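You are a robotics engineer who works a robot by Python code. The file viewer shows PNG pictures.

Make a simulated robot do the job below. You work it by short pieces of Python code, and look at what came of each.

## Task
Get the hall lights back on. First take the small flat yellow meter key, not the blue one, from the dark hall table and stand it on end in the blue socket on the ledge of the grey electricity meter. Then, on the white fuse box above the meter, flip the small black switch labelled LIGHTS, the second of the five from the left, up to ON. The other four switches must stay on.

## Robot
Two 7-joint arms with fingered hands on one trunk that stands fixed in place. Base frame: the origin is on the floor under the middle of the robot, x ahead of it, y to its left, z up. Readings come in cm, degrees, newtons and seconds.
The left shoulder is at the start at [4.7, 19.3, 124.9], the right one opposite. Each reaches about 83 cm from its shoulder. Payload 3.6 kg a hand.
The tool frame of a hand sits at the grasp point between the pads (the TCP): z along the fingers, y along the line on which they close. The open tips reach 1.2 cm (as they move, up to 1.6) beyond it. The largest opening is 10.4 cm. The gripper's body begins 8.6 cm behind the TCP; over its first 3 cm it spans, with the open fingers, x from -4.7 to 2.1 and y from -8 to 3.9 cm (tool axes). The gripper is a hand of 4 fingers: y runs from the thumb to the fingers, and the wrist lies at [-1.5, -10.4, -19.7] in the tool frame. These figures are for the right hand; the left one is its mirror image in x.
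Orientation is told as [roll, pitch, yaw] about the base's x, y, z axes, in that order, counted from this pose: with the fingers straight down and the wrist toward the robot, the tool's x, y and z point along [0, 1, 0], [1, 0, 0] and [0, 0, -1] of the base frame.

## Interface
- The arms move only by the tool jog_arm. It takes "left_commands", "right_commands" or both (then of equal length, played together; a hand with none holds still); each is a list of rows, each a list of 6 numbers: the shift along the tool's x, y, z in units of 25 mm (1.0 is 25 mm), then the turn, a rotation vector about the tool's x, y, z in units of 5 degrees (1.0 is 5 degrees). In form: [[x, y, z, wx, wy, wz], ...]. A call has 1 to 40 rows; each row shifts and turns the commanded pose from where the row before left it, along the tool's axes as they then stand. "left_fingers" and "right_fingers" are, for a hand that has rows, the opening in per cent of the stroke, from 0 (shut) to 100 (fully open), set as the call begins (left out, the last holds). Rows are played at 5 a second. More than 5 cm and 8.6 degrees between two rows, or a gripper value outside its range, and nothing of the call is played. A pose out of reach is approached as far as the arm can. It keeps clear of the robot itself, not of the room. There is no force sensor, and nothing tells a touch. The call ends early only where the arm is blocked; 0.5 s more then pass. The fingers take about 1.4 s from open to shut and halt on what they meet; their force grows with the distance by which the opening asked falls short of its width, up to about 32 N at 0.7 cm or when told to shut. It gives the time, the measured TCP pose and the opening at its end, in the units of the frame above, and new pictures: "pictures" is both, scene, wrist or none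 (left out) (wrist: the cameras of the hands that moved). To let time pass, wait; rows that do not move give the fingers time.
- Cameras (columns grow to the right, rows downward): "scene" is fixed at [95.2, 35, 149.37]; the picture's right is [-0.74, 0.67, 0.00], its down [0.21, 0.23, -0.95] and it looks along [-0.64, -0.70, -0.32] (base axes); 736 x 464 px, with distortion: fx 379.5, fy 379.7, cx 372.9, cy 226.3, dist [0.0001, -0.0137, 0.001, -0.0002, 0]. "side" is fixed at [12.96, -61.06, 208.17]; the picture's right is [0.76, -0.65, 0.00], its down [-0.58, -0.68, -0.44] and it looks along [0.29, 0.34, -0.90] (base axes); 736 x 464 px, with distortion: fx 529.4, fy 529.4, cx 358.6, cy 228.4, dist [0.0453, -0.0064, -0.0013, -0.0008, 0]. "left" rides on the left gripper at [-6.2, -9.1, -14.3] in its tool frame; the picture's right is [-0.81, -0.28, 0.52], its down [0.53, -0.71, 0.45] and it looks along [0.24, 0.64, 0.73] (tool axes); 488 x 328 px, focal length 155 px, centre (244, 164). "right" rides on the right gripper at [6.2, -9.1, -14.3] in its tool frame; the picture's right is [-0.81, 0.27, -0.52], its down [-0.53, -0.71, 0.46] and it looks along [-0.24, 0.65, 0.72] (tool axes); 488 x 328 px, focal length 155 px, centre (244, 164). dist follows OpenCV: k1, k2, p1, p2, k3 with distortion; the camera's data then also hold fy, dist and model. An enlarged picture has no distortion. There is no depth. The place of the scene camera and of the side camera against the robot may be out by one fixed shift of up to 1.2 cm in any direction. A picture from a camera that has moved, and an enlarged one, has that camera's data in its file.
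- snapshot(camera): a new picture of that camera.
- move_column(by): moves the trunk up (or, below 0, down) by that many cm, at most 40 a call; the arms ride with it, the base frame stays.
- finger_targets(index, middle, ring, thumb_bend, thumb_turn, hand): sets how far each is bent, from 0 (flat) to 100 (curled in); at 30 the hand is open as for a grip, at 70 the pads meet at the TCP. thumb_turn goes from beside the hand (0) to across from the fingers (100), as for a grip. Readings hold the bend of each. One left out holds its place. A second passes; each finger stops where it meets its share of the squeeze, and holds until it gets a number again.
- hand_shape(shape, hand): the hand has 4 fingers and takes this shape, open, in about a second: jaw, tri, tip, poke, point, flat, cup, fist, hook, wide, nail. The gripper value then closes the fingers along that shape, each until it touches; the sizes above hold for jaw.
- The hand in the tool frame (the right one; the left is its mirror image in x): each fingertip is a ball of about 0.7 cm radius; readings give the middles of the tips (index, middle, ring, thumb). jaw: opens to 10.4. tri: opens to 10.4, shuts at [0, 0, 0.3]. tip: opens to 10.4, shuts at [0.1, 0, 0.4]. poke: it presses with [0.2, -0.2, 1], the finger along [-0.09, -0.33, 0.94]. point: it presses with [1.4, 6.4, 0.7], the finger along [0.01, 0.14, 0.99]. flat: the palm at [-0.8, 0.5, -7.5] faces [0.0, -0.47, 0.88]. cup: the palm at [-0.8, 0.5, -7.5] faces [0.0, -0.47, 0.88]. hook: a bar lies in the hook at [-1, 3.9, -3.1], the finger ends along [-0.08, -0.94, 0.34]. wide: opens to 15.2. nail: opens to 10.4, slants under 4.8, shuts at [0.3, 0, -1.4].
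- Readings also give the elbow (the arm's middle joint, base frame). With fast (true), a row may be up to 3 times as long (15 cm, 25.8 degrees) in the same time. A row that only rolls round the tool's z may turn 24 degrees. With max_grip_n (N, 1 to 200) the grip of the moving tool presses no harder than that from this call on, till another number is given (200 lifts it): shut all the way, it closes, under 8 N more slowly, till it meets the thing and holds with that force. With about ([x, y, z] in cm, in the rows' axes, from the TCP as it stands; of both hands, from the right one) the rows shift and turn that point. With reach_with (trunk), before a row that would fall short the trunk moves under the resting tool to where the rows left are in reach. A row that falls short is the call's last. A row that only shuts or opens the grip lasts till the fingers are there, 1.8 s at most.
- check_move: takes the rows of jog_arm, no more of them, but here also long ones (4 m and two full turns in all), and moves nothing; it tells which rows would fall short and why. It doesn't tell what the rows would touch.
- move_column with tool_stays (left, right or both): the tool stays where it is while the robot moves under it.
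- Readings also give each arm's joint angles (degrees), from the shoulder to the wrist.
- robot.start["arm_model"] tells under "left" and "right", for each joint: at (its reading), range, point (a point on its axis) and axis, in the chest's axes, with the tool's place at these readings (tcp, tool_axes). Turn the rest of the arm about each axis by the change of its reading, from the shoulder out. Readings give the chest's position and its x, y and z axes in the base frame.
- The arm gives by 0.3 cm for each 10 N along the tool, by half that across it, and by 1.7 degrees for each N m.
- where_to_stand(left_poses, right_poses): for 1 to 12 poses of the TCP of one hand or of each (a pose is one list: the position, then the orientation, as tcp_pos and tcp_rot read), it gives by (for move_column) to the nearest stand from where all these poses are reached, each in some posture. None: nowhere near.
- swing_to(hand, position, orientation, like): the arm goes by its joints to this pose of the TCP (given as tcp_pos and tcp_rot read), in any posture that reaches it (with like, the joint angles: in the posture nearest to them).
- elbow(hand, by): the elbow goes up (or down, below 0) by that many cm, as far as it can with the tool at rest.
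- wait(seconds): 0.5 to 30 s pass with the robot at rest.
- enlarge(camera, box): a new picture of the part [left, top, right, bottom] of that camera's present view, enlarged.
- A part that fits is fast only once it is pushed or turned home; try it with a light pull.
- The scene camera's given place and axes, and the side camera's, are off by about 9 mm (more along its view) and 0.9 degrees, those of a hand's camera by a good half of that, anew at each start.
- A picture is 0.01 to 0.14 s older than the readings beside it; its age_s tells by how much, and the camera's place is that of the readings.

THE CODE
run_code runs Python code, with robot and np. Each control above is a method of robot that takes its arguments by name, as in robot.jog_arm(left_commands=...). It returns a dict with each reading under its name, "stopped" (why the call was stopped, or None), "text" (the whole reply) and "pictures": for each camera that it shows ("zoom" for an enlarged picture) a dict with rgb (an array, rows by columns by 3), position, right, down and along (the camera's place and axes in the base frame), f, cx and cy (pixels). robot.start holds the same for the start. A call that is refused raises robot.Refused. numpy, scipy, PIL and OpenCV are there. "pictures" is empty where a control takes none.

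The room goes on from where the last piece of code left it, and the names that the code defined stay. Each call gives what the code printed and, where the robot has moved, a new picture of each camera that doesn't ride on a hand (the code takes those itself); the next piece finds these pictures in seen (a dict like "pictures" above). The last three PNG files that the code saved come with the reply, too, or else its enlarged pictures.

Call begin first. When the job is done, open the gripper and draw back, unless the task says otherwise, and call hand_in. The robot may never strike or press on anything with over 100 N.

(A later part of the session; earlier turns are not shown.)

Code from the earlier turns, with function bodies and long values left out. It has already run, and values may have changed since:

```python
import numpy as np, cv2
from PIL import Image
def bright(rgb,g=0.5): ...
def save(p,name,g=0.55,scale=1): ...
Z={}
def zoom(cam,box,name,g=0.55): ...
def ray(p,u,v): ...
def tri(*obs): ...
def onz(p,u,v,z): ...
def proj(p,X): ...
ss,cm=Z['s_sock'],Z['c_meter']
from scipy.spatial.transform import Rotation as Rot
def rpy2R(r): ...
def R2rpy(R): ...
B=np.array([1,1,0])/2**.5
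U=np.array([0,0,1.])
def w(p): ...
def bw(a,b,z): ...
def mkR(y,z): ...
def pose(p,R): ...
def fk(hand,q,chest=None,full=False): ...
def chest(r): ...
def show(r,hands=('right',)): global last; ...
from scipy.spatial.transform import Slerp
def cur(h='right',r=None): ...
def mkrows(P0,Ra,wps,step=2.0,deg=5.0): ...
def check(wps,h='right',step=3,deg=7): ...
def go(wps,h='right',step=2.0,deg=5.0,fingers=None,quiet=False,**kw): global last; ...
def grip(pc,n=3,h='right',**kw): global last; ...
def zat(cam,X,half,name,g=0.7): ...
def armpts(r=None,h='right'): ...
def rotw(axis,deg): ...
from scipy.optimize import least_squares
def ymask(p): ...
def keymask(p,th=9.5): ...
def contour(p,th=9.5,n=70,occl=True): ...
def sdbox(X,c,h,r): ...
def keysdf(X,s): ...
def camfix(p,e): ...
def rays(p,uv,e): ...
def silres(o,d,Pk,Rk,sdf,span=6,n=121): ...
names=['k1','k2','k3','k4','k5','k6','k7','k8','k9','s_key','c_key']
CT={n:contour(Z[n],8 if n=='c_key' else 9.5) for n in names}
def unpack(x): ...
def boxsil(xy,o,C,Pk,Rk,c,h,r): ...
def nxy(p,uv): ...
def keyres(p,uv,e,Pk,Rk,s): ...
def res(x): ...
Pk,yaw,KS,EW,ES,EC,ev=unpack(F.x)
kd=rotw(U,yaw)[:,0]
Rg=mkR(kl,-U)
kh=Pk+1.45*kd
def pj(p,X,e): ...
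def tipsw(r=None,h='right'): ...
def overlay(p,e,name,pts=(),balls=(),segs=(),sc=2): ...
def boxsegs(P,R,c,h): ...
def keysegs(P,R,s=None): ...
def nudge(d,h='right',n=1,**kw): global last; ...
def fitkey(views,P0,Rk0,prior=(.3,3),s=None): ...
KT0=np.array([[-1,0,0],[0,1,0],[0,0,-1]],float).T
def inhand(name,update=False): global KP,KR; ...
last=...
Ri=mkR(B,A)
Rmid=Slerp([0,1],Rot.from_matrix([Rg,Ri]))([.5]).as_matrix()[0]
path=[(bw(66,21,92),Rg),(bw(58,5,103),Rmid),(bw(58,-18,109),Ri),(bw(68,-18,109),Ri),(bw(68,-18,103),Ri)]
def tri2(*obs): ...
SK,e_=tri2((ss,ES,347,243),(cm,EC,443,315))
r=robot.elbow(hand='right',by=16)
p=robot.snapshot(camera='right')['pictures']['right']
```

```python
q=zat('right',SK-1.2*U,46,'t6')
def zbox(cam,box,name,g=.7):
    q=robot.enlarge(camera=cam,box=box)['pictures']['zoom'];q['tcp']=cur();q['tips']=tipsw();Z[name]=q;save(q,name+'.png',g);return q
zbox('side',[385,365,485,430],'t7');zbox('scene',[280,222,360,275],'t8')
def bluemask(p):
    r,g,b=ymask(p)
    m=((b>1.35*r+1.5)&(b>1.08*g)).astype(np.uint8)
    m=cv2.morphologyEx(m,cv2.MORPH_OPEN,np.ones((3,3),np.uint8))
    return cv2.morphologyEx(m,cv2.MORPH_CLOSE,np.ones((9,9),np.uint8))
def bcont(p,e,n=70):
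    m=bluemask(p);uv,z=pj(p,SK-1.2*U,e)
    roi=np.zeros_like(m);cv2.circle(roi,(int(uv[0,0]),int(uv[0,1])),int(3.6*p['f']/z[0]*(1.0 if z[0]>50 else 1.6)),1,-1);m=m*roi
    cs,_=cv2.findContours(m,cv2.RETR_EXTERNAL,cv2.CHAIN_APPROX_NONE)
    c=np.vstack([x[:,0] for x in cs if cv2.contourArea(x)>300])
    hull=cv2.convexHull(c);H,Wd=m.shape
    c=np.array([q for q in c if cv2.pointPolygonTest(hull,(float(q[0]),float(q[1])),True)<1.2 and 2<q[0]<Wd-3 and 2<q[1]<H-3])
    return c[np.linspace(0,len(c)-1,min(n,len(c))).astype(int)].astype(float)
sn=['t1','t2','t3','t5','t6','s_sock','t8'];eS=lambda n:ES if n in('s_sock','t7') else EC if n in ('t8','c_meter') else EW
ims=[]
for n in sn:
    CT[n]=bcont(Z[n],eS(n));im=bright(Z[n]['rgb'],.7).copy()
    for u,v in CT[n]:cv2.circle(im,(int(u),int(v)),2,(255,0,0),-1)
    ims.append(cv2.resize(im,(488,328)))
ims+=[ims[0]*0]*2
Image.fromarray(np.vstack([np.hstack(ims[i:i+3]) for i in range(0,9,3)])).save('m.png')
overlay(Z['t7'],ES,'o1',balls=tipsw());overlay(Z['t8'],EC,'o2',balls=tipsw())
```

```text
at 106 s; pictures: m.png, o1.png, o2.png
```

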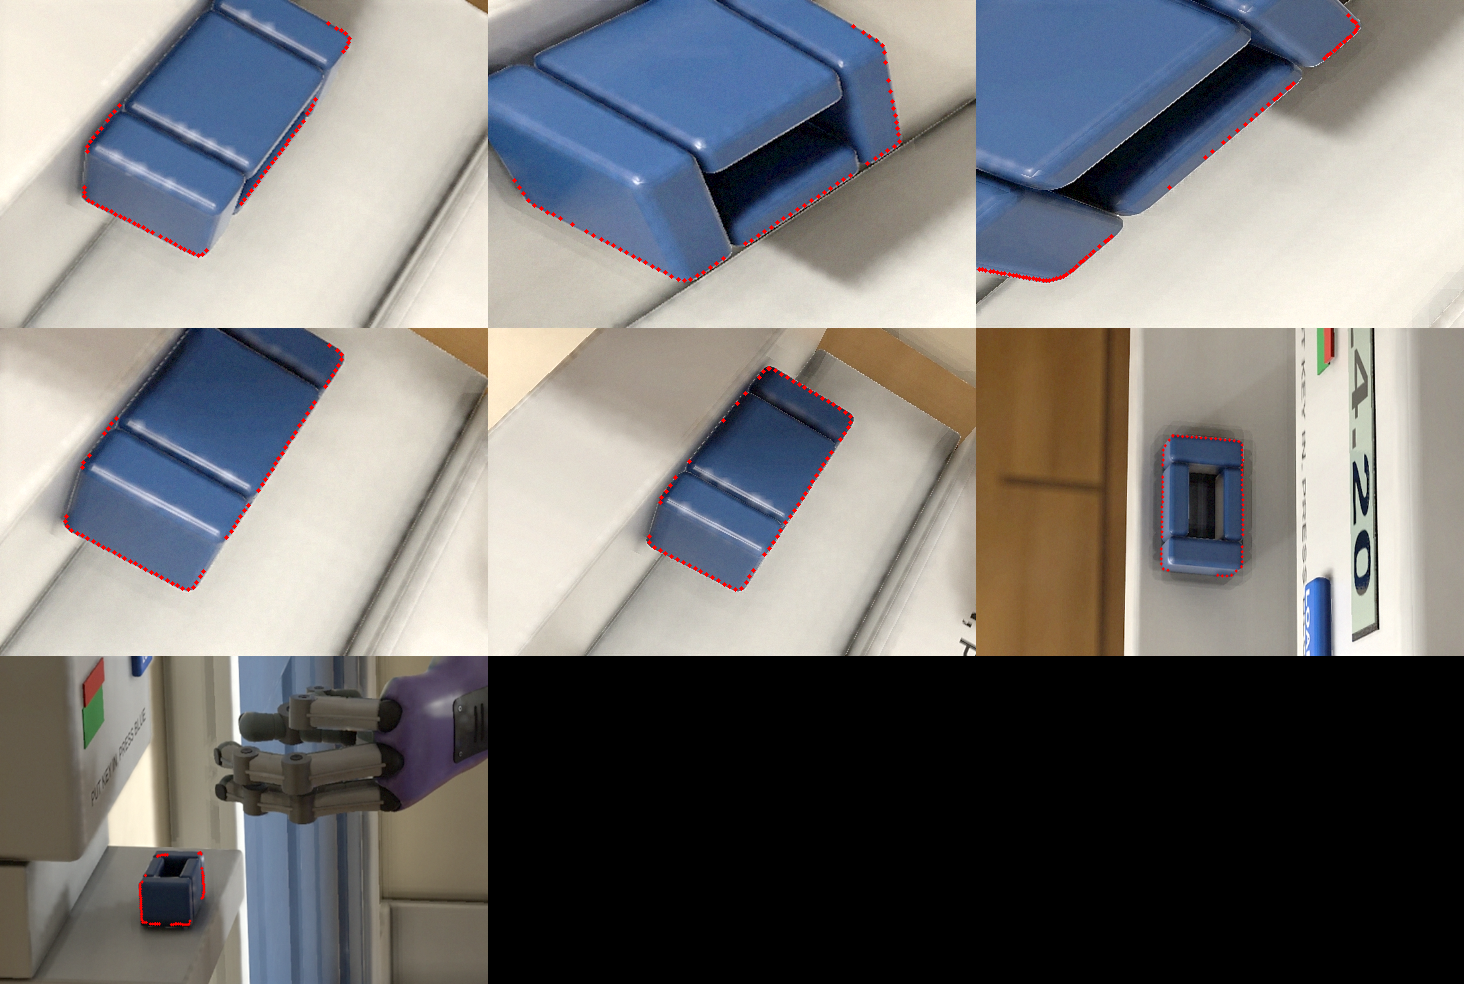

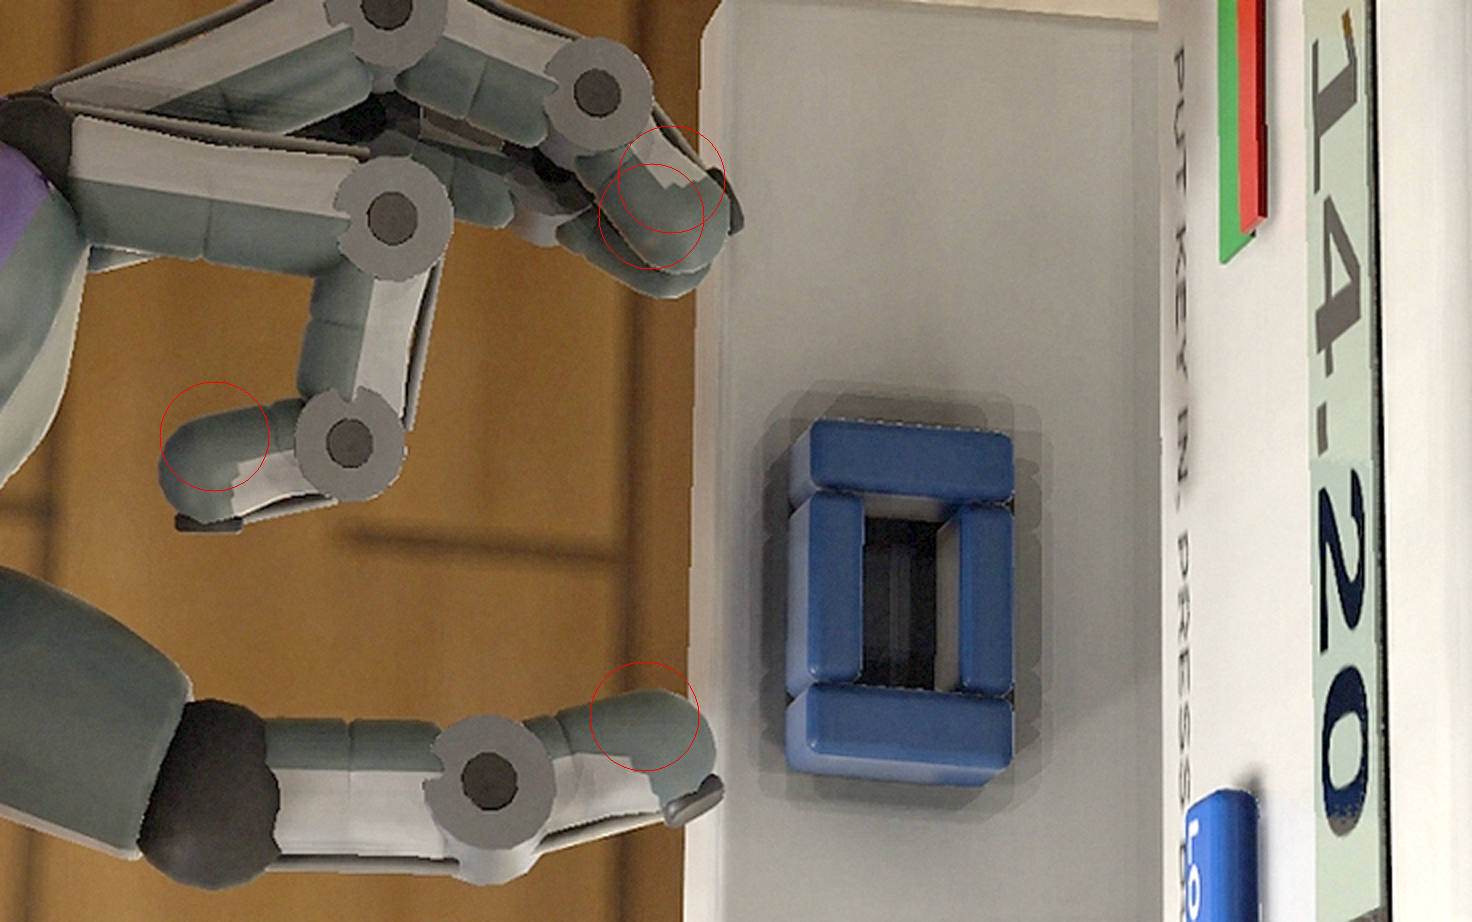

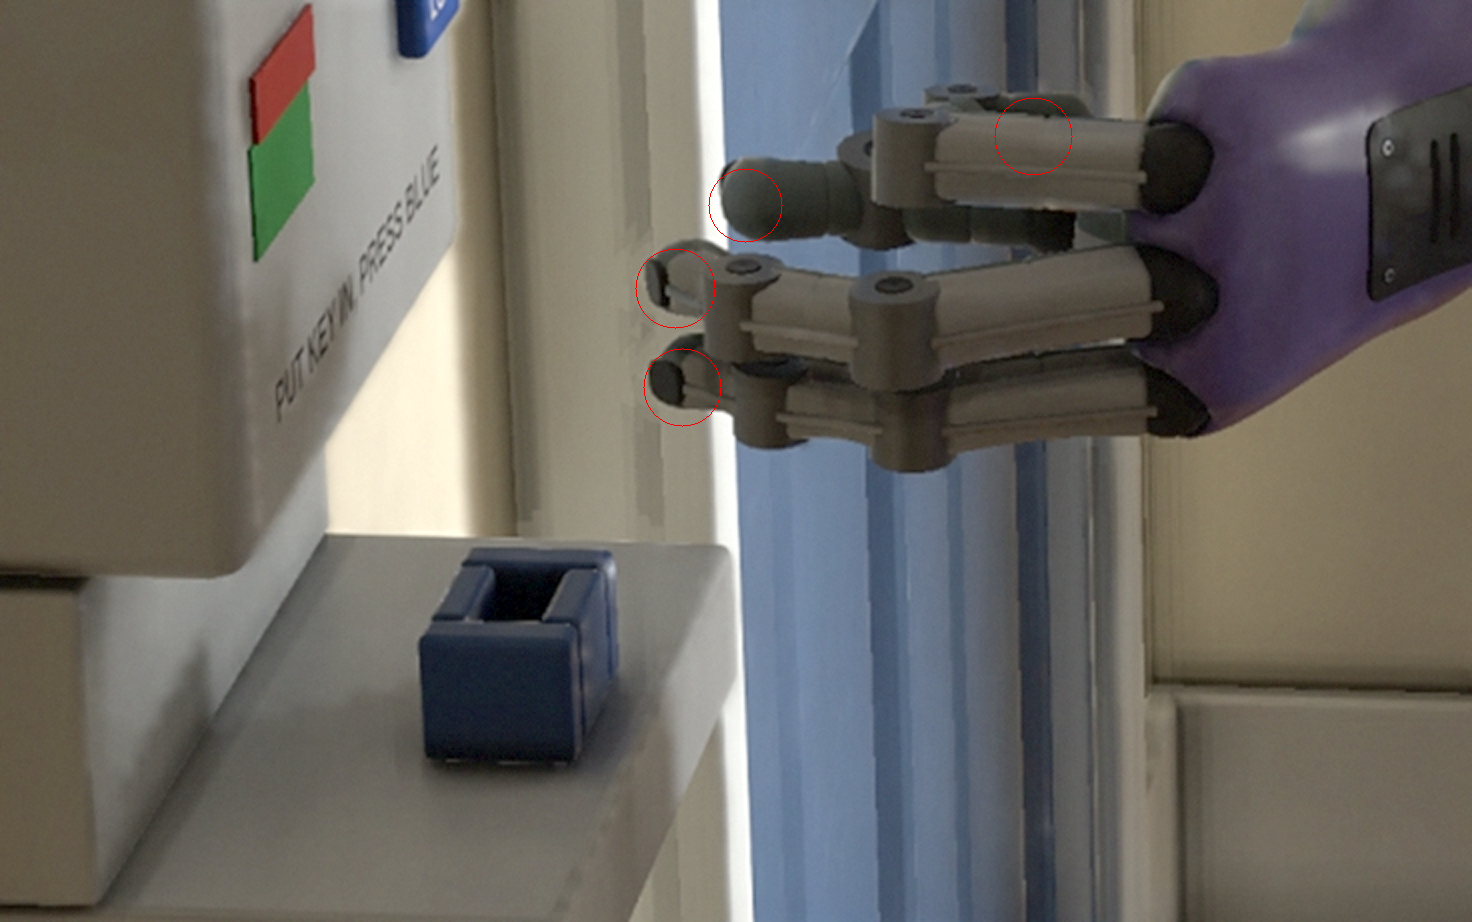

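```python
FT=[('t7',1,(675,218)),('t7',2,(214,468)),('t7',3,(662,743)),('t8',3,(758,198))]
def sockres(p,uv,e,Ps,Rs,h):
    o,C=camfix(p,e);return boxsil(nxy(p,uv),o,C,Ps,Rs,np.array([0,0,-h[2]]),h,0.2)
nK=len(names)-2
def res2(x):
    Pk,yaw,s,ew,es,ec=x[:3],x[3],x[4:12],x[12:18],x[18:24],x[24:30];Ps,ys,h=x[30:33],x[33],x[34:37];ev=x[37:].reshape(-1,6)
    Rk=rotw(U,yaw);Rs=rotw(U,ys);out=[]
    for i,n in enumerate(names):
        e=es if n=='s_key' else ec if n=='c_key' else ew+ev[i]
        out.append(keyres(Z[n],CT[n],e,Pk,Rk,s)/0.08)
    for i,n in enumerate(sn):
        e=es if n=='s_sock' else ec if n=='t8' else ew+ev[nK+min(i,3)+(i==4)*0]
        out.append(sockres(Z[n],CT[n],e,Ps,Rs,h)/0.08)
    for n,i,uv in FT:
        q,z=pj(Z[n],Z[n]['tips'][i],es if n=='t7' else ec);out.append((q[0]-np.array(uv)/2)*z[0]/Z[n]['f']/0.1)
    out+= [ew/np.array([.3,.3,.3,.35,.35,.35]),es/np.array([.7,.7,.9,.6,.6,.6]),ec/np.array([.7,.7,.9,.6,.6,.6]),(ev/np.array([.05,.05,.05,.12,.12,.12])).ravel(),(s[6:]-[.18,.28])/.03,[(Pk[2]-80.42)/.07]]
    return np.concatenate(out)
x0=np.r_[Pk,yaw,KS,EW,ES,EC,SK,-45,1.4,2.3,1.2,np.zeros(6*(nK+4))]
F=least_squares(res2,x0,loss='soft_l1',max_nfev=30);x=F.x;print(F.cost)
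print('key',x[:4],x[4:12]);print('EW',x[12:18],'ES',x[18:24],'EC',x[24:30]);print('sock',x[30:33],w(x[30:33]),x[33],2*x[34:37]);print(x[37:].reshape(-1,6))
print(np.sqrt(np.diag(np.linalg.pinv(F.jac.T@F.jac)))[30:37])
EW,ES,EC=x[12:18],x[18:24],x[24:30];KS=x[4:12];SK=x[30:33];SY=x[33];SH=x[34:37];RS=rotw(U,SY)
ssegs=lambda:boxsegs(SK,RS,[0,0,-SH[2]],SH)
overlay(Z['t7'],ES,'o1',balls=Z['t7']['tips'],segs=ssegs());overlay(Z['t2'],EW,'o2',segs=ssegs());overlay(Z['t8'],EC,'o3',balls=Z['t8']['tips'],segs=ssegs())
for uv in [(863,497),(958,510),(958,688),(861,680)]:
    o,d=rays(Z['t7'],np.array([uv])/2,ES);X=o+d[0]*(SK[2]-.1-o[2])/d[0,2];print('inner',RS.T@(X-SK))
```

```text
102.01777662283838
key [ 64.76 -32.31  80.34 -55.93] [5.03 2.04 0.8  2.83 3.11 0.69 0.17 0.29]
EW [-0.21  0.12 -0.57  0.05  0.21  0.26] ES [-0.31  0.1   1.43 -0.12 -0.19 -0.03] EC [ 0.21  1.58 -0.26 -0.08  0.53 -0.57]
sock [ 35.   -60.39 100.49] [ 67.45 -17.96 100.49] -44.52469448903231 [2.7  4.33 2.42]
[[-0.01 -0.01  0.01  0.04 -0.05  0.02]
 [ 0.01 -0.01 -0.    0.02  0.07 -0.  ]
 [ 0.02 -0.01  0.01  0.04  0.05 -0.03]
 [ 0.03  0.04 -0.01 -0.11  0.08 -0.03]
 [-0.01 -0.01 -0.02  0.01 -0.04  0.  ]
 [-0.05  0.04 -0.   -0.07 -0.14 -0.01]
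 [ 0.05  0.   -0.02 -0.01  0.1  -0.03]
 [-0.01 -0.01  0.02  0.01 -0.03  0.03]
 [-0.07 -0.05 -0.03  0.08 -0.2   0.06]
 [ 0.01 -0.    0.04  0.02  0.07  0.01]
 [-0.02 -0.02  0.02  0.03  0.01  0.04]
 [-0.03  0.01 -0.03 -0.04 -0.1  -0.01]
 [ 0.12  0.02  0.   -0.03  0.11 -0.01]]
[0.06 0.06 0.07 0.38 0.01 0.01 0.01]
inner [-0.63  1.17 -0.1 ]
inner [ 0.65  1.09 -0.1 ]
inner [ 0.65 -1.21 -0.1 ]
inner [-0.65 -1.2  -0.1 ]
at 106 s; pictures: o1.png, o2.png, o3.png
```

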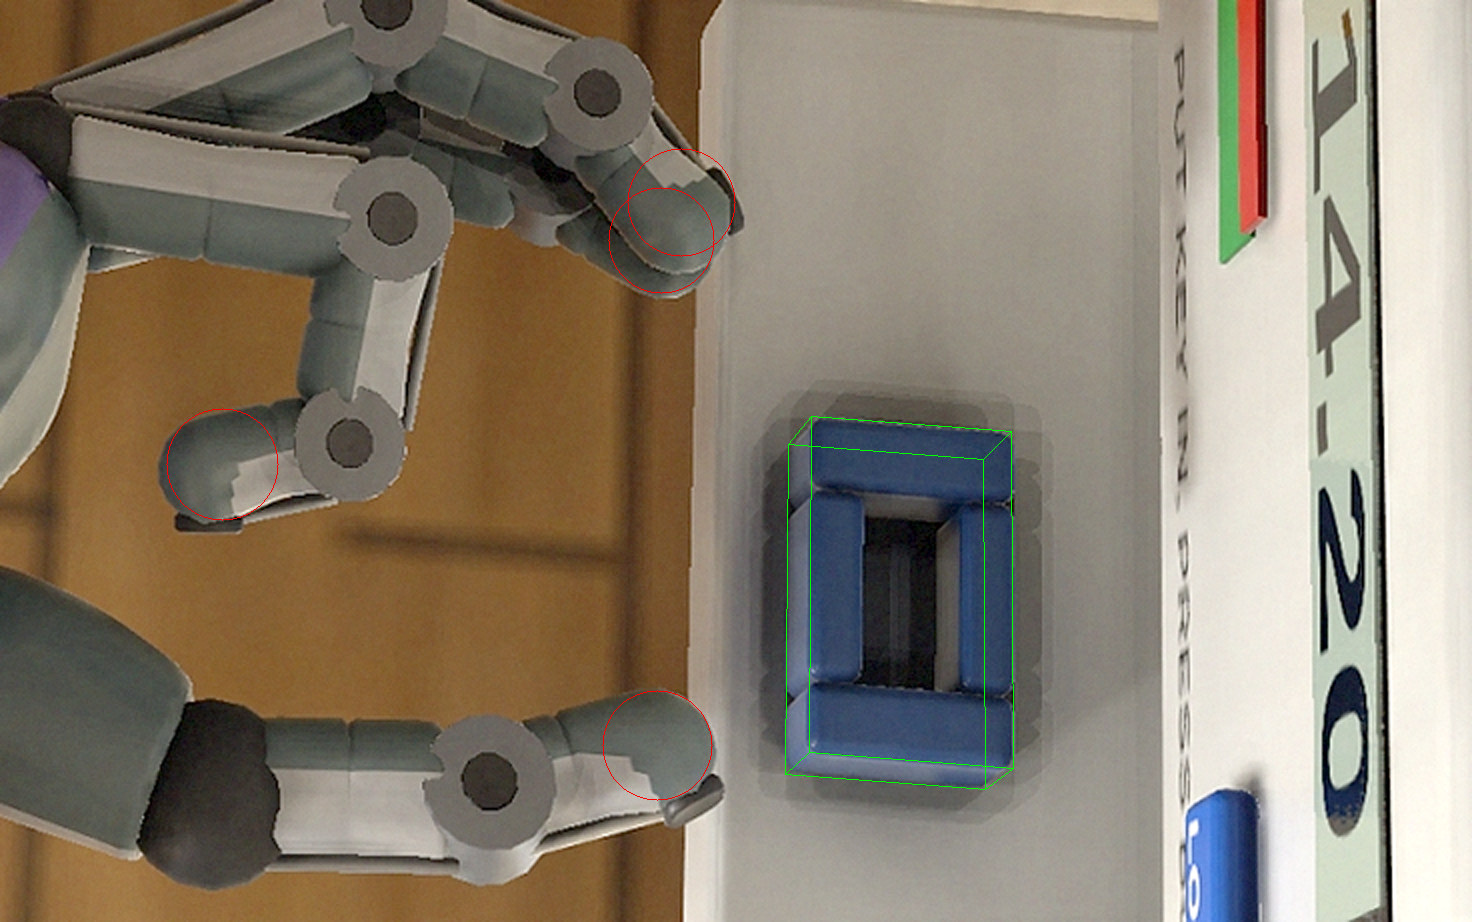

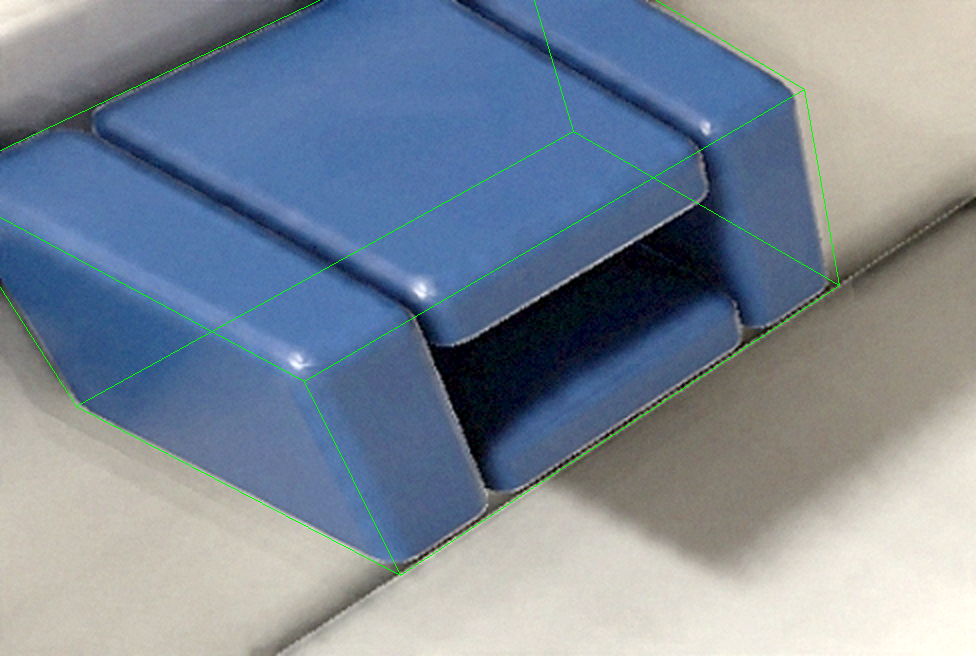

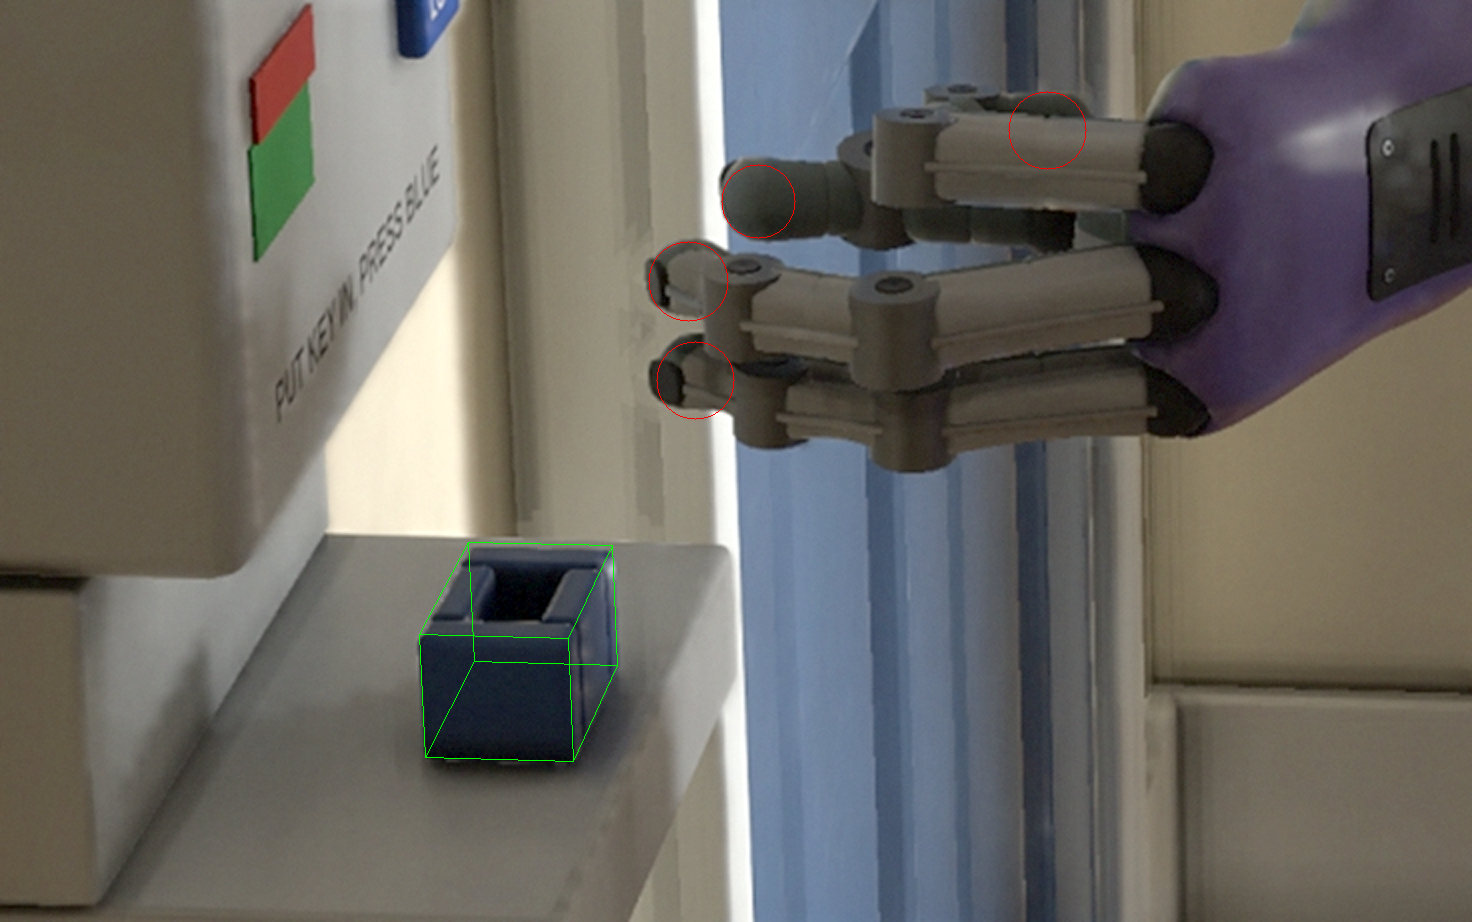

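```python
def jac(h,q,ch):
    P,R=fk(h,q,ch);J=np.zeros((6,7))
    for i in range(7):
        d=np.array(q,float);d[i]+=.1;P2,R2=fk(h,d,ch)
        J[:3,i]=(P2-P)/.1;J[3:,i]=Rot.from_matrix(R2@R.T).as_rotvec()/.1*30
    return P,R,J
def sim(q,ch,wps,h='right'):
    q=np.array(q,float);P0,Ra=fk(h,q,ch);worst=99
    for P1,Rb in wps:
        sl=Slerp([0,1],Rot.from_matrix([Ra,Rb]))
        for s in np.linspace(0,1,16)[1:]:
            Pt=P0+(P1-P0)*s;Rt=sl([s]).as_matrix()[0]
            for it in range(2):
                P,R,J=jac(h,q,ch);q+=np.linalg.pinv(J)@np.r_[Pt-P,Rot.from_matrix(Rt@R.T).as_rotvec()*30]
            P,R,pts=fk(h,q,ch,True);cam=P+R@[6.2,-9.1,-14.3];e=pts[4]-pts[5];t=np.clip((cam-pts[5])@e/(e@e),0,1)
            worst=min(worst,np.linalg.norm(cam-pts[5]-t*e))
        print('  q',q.round(0),'elbow',w(pts[3]).round(0),'cam-forearm',round(worst,1));P0,Ra=P1,Rb
    return q
ch0=chest(last);qk=[-19.3,122.9,57.6,74.2,122.7,-53.9,-26.9]
print('as before');sim(qk,ch0,path)
def chat(pitch,pos): return np.array(pos),rotw([0,1,0],pitch)
ch1=chat(30,[5.85,0,115.2])
print('trunk raised 20');q1=sim(qk,ch0,[(bw(66,21,90),Rg),(bw(58,15,90),Rg)])
q1=sim(q1,ch1,[(bw(58,15,110),Rg),(bw(58,0,110),Rmid),(bw(58,-18,109),Ri),(bw(67,-18,109),Ri),(bw(67,-18,104),Ri)])
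print('turn first');sim(qk,ch0,[(bw(66,21,92),Rg),(bw(66,18,103),Ri),(bw(60,5,109),Ri),(bw(60,-18,109),Ri),(bw(67,-18,109),Ri),(bw(67,-18,104),Ri)])
```

```text
as before
  q [ -6. 121.  58.  80. 121. -65. -19.] elbow [ 50. -13. 106.] cam-forearm 9.3
  q [ 30.  92.  65. 127.  87. -88. -17.] elbow [ 45. -26.  98.] cam-forearm 8.5
  q [  49.   62.   95.  126.   86. -103.  -84.] elbow [ 43. -25.  82.] cam-forearm 3.3
  q [ 47.  62.  82. 112.  78. -88. -96.] elbow [ 43. -25.  82.] cam-forearm 3.3
  q [  46.   51.   83.  117.   78.  -88. -102.] elbow [ 41. -22.  77.] cam-forearm 3.3
trunk raised 20
  q [ -7. 120.  58.  82. 120. -62. -19.] elbow [ 50. -14. 105.] cam-forearm 9.4
  q [  6. 104.  56. 108. 110. -68.  -4.] elbow [ 48. -21. 101.] cam-forearm 9.4
  q [ -7. 112.  51.  99. 115. -63.  -9.] elbow [ 46. -21. 124.] cam-forearm 9.5
  q [ 10.  69.  60. 138.  72. -82. -27.] elbow [ 39. -31. 105.] cam-forearm 8.3
  q [   9.   19.   88.  136.   90.  -66. -114.] elbow [ 21. -25.  88.] cam-forearm 6.9
  q [  14.   31.   77.  120.   84.  -61. -117.] elbow [ 27. -26.  90.] cam-forearm 6.9
  q [  15.   24.   75.  118.   86.  -59. -127.] elbow [ 25. -24.  88.] cam-forearm 6.9
turn first
  q [ -6. 121.  58.  80. 121. -65. -19.] elbow [ 50. -13. 106.] cam-forearm 9.3
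  q [ 12. 106.  45. 133.  22. -61.  -2.] elbow [ 47. -21. 103.] cam-forearm 9.3
  q [ 33.  80.  61. 143.  55. -74. -39.] elbow [ 44. -27.  91.] cam-forearm 8.1
  q [ 43.  61.  95. 123.  85. -97. -86.] elbow [ 42. -26.  82.] cam-forearm 4.5
  q [ 42.  62.  86. 113.  80. -87. -95.] elbow [ 42. -26.  82.] cam-forearm 4.5
  q [ 41.  52.  86. 118.  80. -86. -99.] elbow [ 41. -24.  78.] cam-forearm 4.5
at 106 s; pictures: none, as the robot has not moved
```

```python
back=[(bw(60,-14,108),Ri),(bw(60,3,106),Ri),(bw(60,10,100),Rmid),(bw(66,21,90),Rg)]
sim(last['right_joint angles'],chest(last),back);check(back)
```

```text
q [ -7.  52. 115. 130.  94. -63. -80.] elbow [ 31. -34.  84.] cam-forearm 8.3
  q [-14.  72. 101. 147.  54. -62. -36.] elbow [ 39. -31.  91.] cam-forearm 8.3
  q [-16.  96. 101. 127.  78. -83. -12.] elbow [ 47. -24.  98.] cam-forearm 8.3
  q [-32. 117.  94.  82. 104. -74. -13.] elbow [ 52. -13. 100.] cam-forearm 8.3
22 right hand would fall short: row 7, 8 (row 7: joint 4 at its end (1 is at the shoulder); short by 2.0 cm and 0.0 degrees; another posture of the arm reaches the last pose; with reach_with the robot looks for a place from which the rows are in reach)
right fingertips at the last pose, as now bent (base frame): [[63.5, -29.5, 89.8], [64.6, -30.9, 89.8], [62.3, -34.4, 95.7], [58.7, -33.8, 89.9]]
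at 106 s; pictures: scene, side
```

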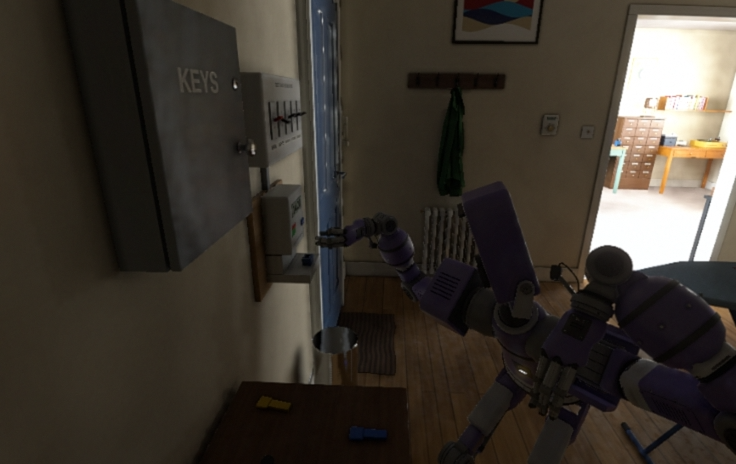

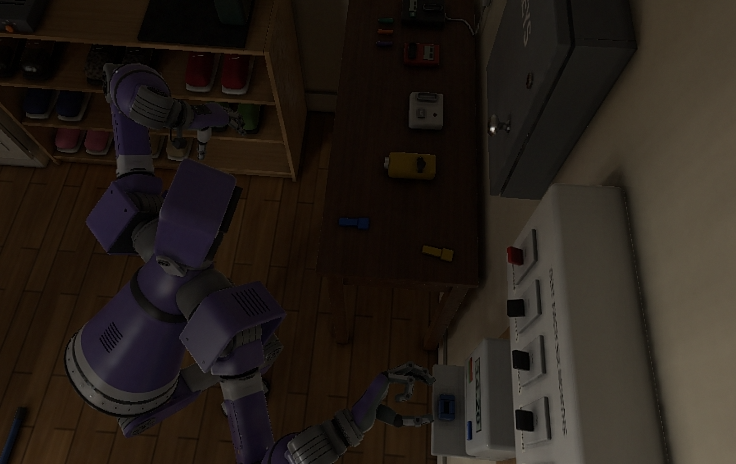

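```python
back=[(bw(61,-14,108),Ri),(bw(61,6,104),Rmid),(bw(63,21,93),Rg)]
sim(last['right_joint angles'],chest(last),back);c=check(back)
if 'every row is in reach' in c['text']:
    go(back);armpts()
    r=robot.elbow(hand='right',by=float(109-last['right_elbow'][2]));show(r);armpts()
```

```text
q [ -7.  53. 114. 129.  93. -62. -81.] elbow [ 31. -33.  84.] cam-forearm 8.4
  q [-24.  96. 118. 120.  84. -89. -21.] elbow [ 47. -24.  98.] cam-forearm 7.7
  q [-38. 118. 109.  87.  99. -82.  -6.] elbow [ 52. -12.  99.] cam-forearm 7.7
16 every row is in reach
right fingertips at the last pose, as now bent (base frame): [[61.4, -27.3, 92.8], [62.5, -28.8, 92.8], [60.1, -32.3, 98.7], [56.6, -31.7, 92.9]]
t 111.8 stopped: None
right pos [59.44, -29.85, 93.11] wall [63.14 20.92 93.11] rot [-0.1, -0.3, 33.9] w 4.94 q [-36.6, 117.3, 107.8, 87.3, 99.3, -82.0, -6.3] elbow(w) [ 51.93 -12.56  98.8 ]
chest [10.09, -0.01, 95.4] 41.0 [-17.5, 36.1]
  err [ 0.04 -0.15  0.11] [ 0.09 -0.3  -0.33]
arm pts wall frame [[21.8, -5.4, 94.1], [52.0, -12.7, 98.6], [57.2, -6.0, 103.2], [62.6, 10.2, 112.7]]
t 113.6 stopped: None
right pos [59.45, -29.8, 93.15] wall [63.11 20.97 93.15] rot [0.0, -0.1, 34.1] w 4.94 q [5.6, 122.7, 45.6, 87.4, 125.4, -60.2, -15.6] elbow(w) [ 48.34 -14.24 108.59]
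chest [10.09, 0.01, 95.75] 40.8 [-17.5, 36.1]
arm pts wall frame [[21.8, -5.4, 94.4], [48.4, -14.4, 108.5], [54.5, -7.3, 110.7], [62.6, 10.4, 112.8]]
at 114 s; pictures: scene, side
```

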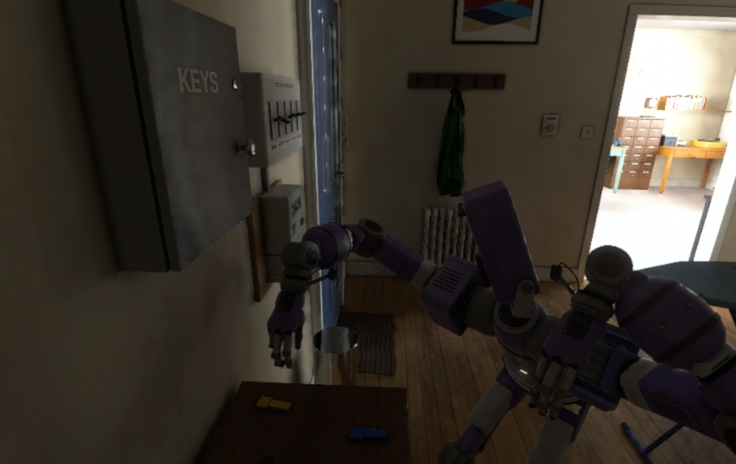

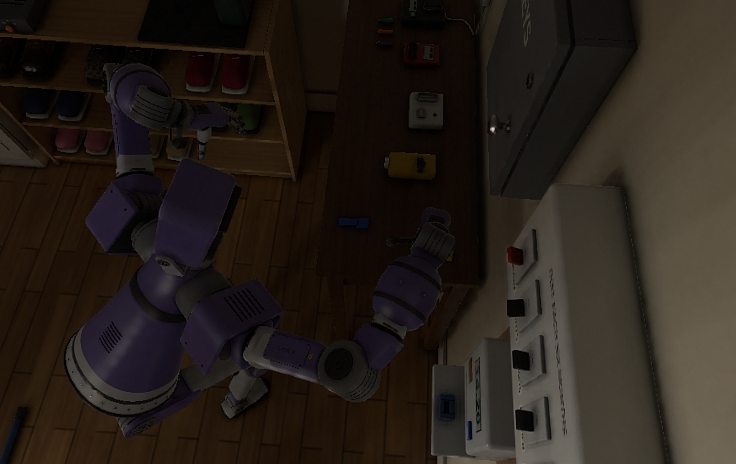

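```python
Rg2=Rg@rotw([1,0,0],-1.5);print('thumb side lower:',(Rg2@[0,-2.2,0])[2])
go([(kh+5*U,Rg2)],fingers=46);go([(kh+1.6*U,Rg2)],step=1);armpts()
P,R=cur();q=zat('right',Pk-kd,56,'g1');q2=zat('scene',kh,42,'g2')
Pk2,Rk2,cost=fitkey([(q,contour(q,n=90),EW)],np.array([64.76,-32.31,80.34]),rotw(U,-55.9),prior=(np.array([.5,.5,.05]),np.array([.3,.3,5])))
print(Pk2,Rot.from_matrix(Rk2).as_euler('xyz',degrees=True),cost)
overlay(q,EW,'o1',balls=tipsw(),segs=keysegs(Pk2,Rk2))
```

```text
thumb side lower: -0.05758928627732094
t 115.1 stopped: None
right pos [65.39, -33.48, 86.08] wall [69.91 22.56 86.08] rot [0.0, -1.3, 34.2] w 4.82 q [-11.0, 125.6, 48.8, 72.9, 130.7, -53.9, -30.1] elbow(w) [ 50.43 -10.51 105.32]
chest [10.1, 0.02, 95.75] 40.8 [-17.5, 36.1]
  err [-0.06  0.06 -0.02] [-0.11  0.17 -0.03]
t 116.2 stopped: None
right pos [65.48, -33.65, 82.75] wall [70.1  22.51 82.75] rot [0.0, -1.7, 34.2] w 4.82 q [-13.9, 123.9, 48.2, 75.5, 129.9, -49.3, -30.7] elbow(w) [ 50.99 -11.05 103.94]
chest [10.11, 0.02, 95.75] 40.8 [-17.5, 36.1]
  err [ 0.03 -0.11  0.05] [ 0.11 -0.17 -0.03]
arm pts wall frame [[21.8, -5.4, 94.4], [51.2, -11.0, 103.9], [58.6, -4.8, 104.1], [69.4, 11.4, 102.1]]
[ 64.69 -32.27  80.31] [  0.03   0.05 -55.69] 4.420081929383743
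at 116 s; pictures: scene, side, g1.png, g2.png, o1.png
```

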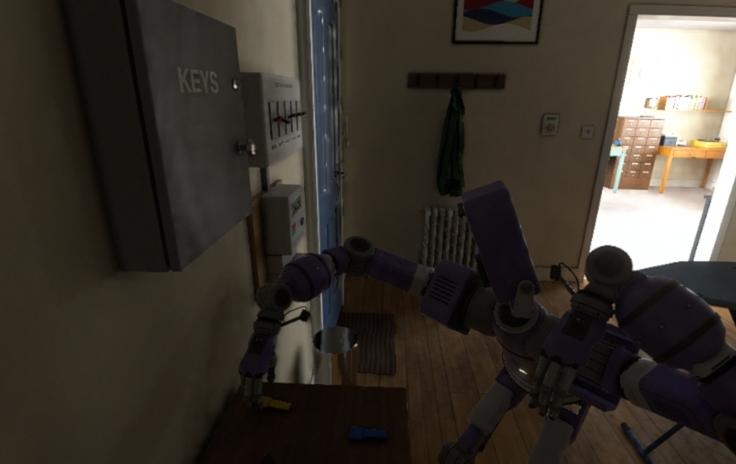

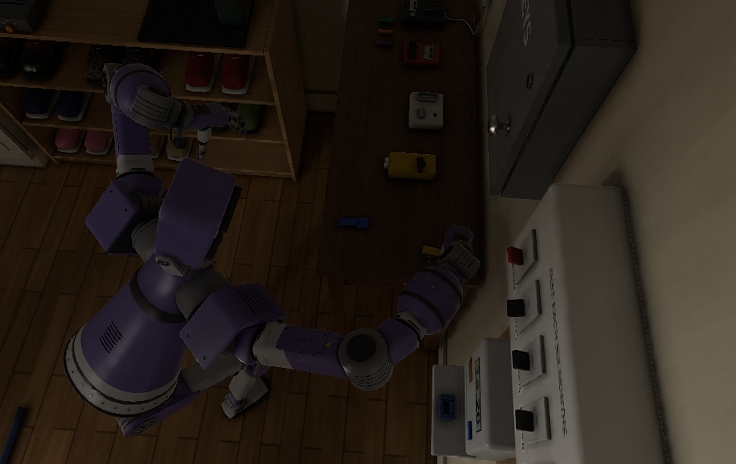

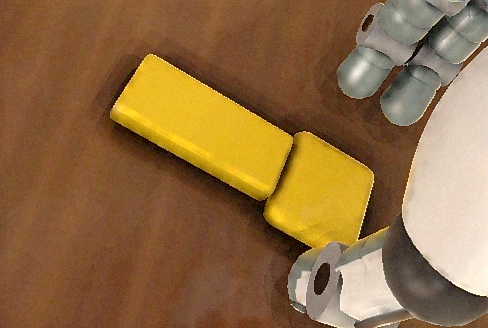

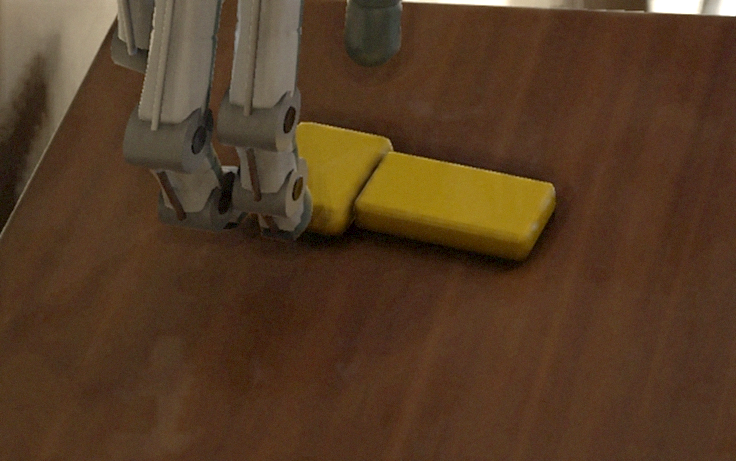

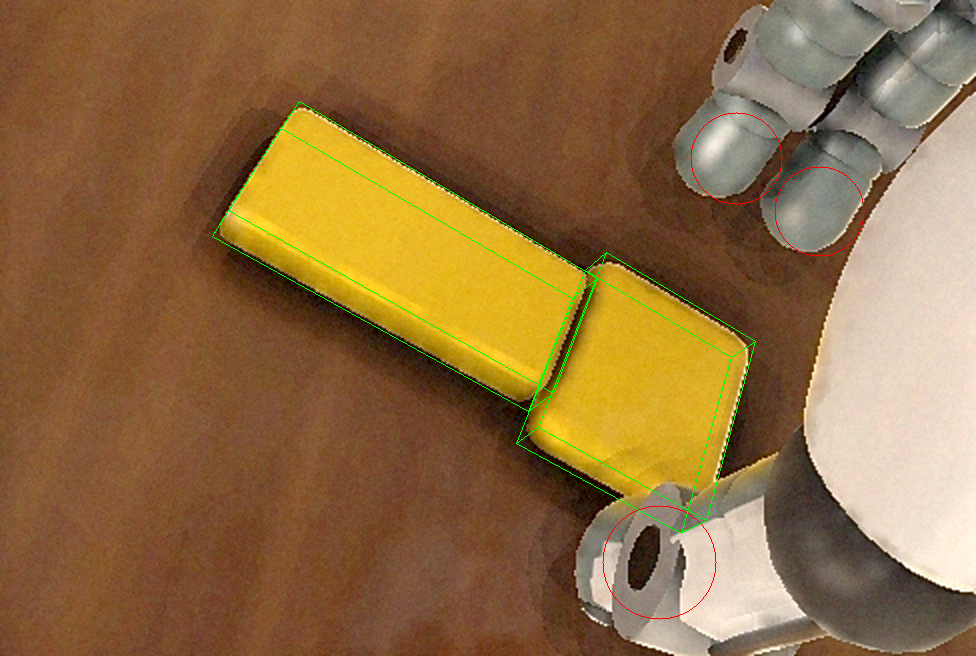

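```python
tgt=np.array([65.5,-33.53,81.45])
go([(tgt,Rg2)],step=.5)
r=nudge([0,0,81.08-cur()[0][2]]);print(r['right_tcp_pos'])
grip(0,10,max_grip_n=8);show(last)
KP=np.array([1.5,-.1,0.8]);KR=rotw([1,0,0],1.5)@KT0
inhand('h1')
r=nudge(1.5*U,n=5);show(r);print(r['right_fingertips'])
inhand('h1')
last=robot.wait(seconds=10);print(last['right_fingertips'],last['right_grip_width'])
inhand('h2')
```

```text
t 117.2 stopped: None
right pos [65.49, -33.42, 81.41] wall [69.94 22.68 81.41] rot [0.0, -1.8, 34.2] w 4.82 q [-15.2, 123.7, 48.0, 76.2, 129.6, -47.6, -30.8] elbow(w) [ 51.15 -11.02 103.58]
chest [10.11, 0.02, 95.75] 40.8 [-17.5, 36.1]
  err [-0.01  0.11 -0.04] [ 0.17 -0.25 -0.03]
[65.29, -33.38, 81.2]
0 w 2.72 [[0.78, 1.91, 0.36], [-0.94, 1.78, 0.43], [-2.47, -0.54, -6.44], [0.0, -2.34, 0.34]] [61.0, 61.0, 100.0, 57.0, 100.0] None
t 120.6 stopped: None
right pos [65.28, -33.38, 81.17] wall [69.76 22.56 81.17] rot [0.1, -1.8, 34.1] w 2.72 q [-15.4, 123.6, 48.0, 76.3, 129.6, -47.3, -30.8] elbow(w) [ 51.15 -11.02 103.58]
chest [10.09, 0.03, 95.75] 40.8 [-17.5, 36.1]
in hand [ 1.17 -0.14  1.11] [ 0.85 -0.    0.7 ] tip [ 6.21 -0.08  1.11] 31.0 90
t 121.9 stopped: None
right pos [65.35, -33.37, 82.73] wall [69.81 22.61 82.73] rot [0.0, -1.8, 34.1] w 2.71 q [-14.0, 123.9, 48.3, 75.7, 129.7, -49.1, -30.4] elbow(w) [ 51.17 -11.17 104.29]
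chest [10.1, 0.02, 95.75] 40.8 [-17.5, 36.1]
[[0.78, 1.91, 0.36], [-0.94, 1.78, 0.43], [-2.47, -0.54, -6.44], [-0.1, -2.44, 0.25]]
in hand [ 1.18 -0.19  1.2 ] [ 1.82 -0.17 -0.02] tip [ 6.21 -0.2   1.22] 32.4 90
[[0.75, 1.8, 0.38], [-0.94, 1.78, 0.43], [-2.48, -0.39, -6.54], [-0.1, -2.44, 0.25]] 2.7
in hand [ 1.17 -0.24  1.19] [ 2.34  0.28 -0.22] tip [ 6.2  -0.26  1.16] 31.6 90
at 132 s; pictures: scene, side, h1.png, h2.png
```

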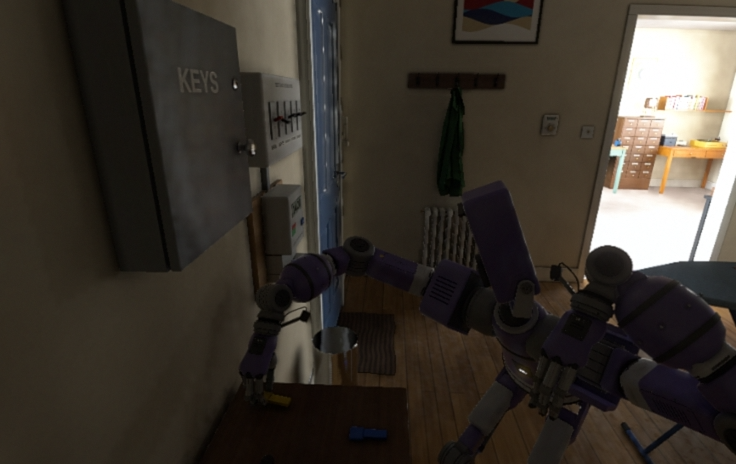

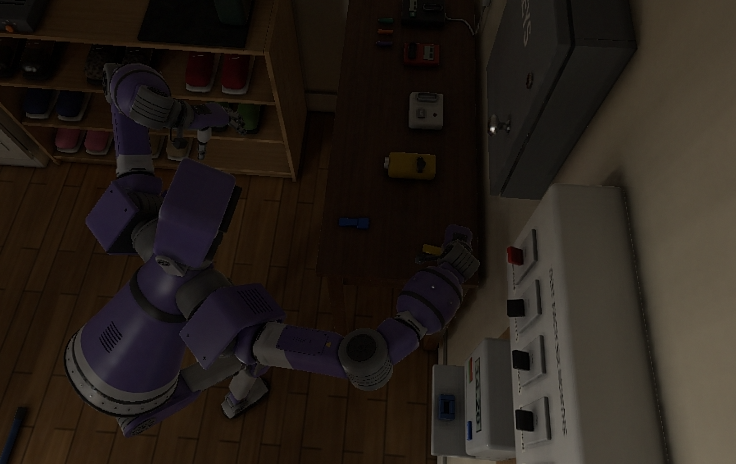

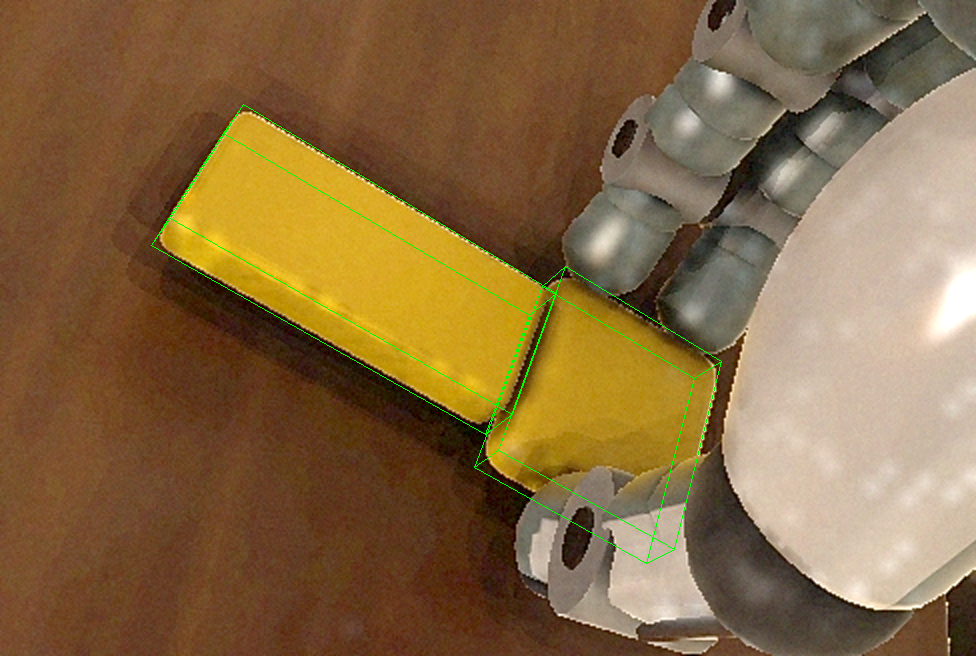

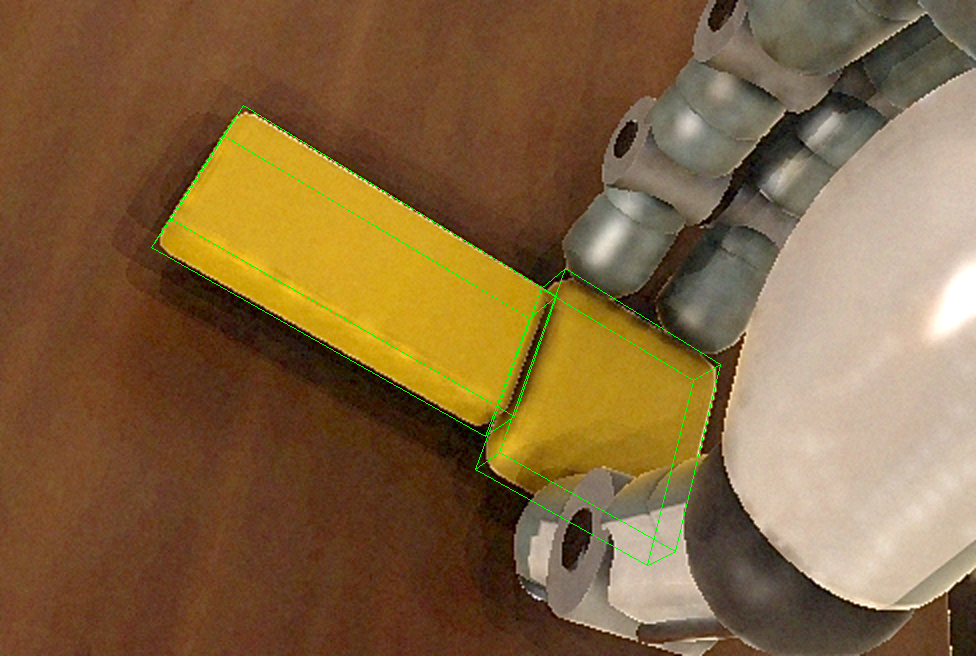

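```python
p1=[(bw(68,23,88),Rg),(bw(66,25,92),Rmid),(bw(66,25,96),Ri)]
q1=sim(last['right_joint angles'],chest(last),p1);check(p1)
print('raised');
q1=sim(q1,ch1,[(bw(66,25,116),Ri),(bw(63,5,112),Ri),(bw(63,-18,109),Ri),(bw(66.6,-18,109),Ri),(bw(66.6,-18,104.3),Ri)])
q1=sim(last['right_joint angles'],chest(last),p1)
print('not raised')
q1=sim(q1,ch0,[(bw(66,10,108),Ri),(bw(64,-5,109),Ri),(bw(64,-18,109),Ri),(bw(66.6,-18,109),Ri),(bw(66.6,-18,104.3),Ri)])
```

```text
q [ -7. 126.  48.  76. 129. -56. -25.] elbow [ 50. -11. 107.] cam-forearm 9.4
  q [ 13. 132.  31. 112.  66. -41.  17.] elbow [ 46. -12. 113.] cam-forearm 9.4
  q [  6. 131.  29. 128.   6. -67.  32.] elbow [ 48. -11. 111.] cam-forearm 9.4
16 every row is in reach
right fingertips at the last pose, as now bent (base frame): [[66.0, -28.0, 95.1], [66.0, -28.0, 96.8], [59.5, -24.7, 98.4], [63.0, -30.9, 96.1]]
raised
  q [ -8. 137.  29. 119.   7. -62.  36.] elbow [ 45. -11. 131.] cam-forearm 9.5
  q [ 54. 117. -40. 143. -19. -52.  36.] elbow [ 37. -31. 126.] cam-forearm 9.5
  q [ 85. 142. -93. 128. -98. -37. 103.] elbow [ 21. -37. 127.] cam-forearm 9.5
  q [ 84. 136. -90. 121. -97. -36. 105.] elbow [ 24. -37. 126.] cam-forearm 9.5
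  q [ 87. 131. -98. 119. -96. -40.  98.] elbow [ 26. -37. 124.] cam-forearm 9.5
  q [ -7. 126.  48.  76. 129. -56. -25.] elbow [ 50. -11. 107.] cam-forearm 9.4
  q [ 13. 132.  31. 112.  66. -41.  17.] elbow [ 46. -12. 113.] cam-forearm 9.4
  q [  6. 131.  29. 128.   6. -67.  32.] elbow [ 48. -11. 111.] cam-forearm 9.4
not raised
  q [ 71. 114.  -8. 133.  35. -44.  -4.] elbow [ 39. -28. 107.] cam-forearm 9.5
  q [101. 144. -45. 133.  45.  -7. -10.] elbow [ 22. -34. 108.] cam-forearm 9.5
  q [ 98. 158. -63. 118.  40.  26.  -8.] elbow [ 15. -31. 111.] cam-forearm 9.5
  q [ 96. 154. -62. 114.  40.  26.  -9.] elbow [ 18. -32. 111.] cam-forearm 9.5
  q [103. 151. -69. 118.  39.  22. -15.] elbow [ 18. -34. 107.] cam-forearm 9.5
at 132 s; pictures: scene, side
```

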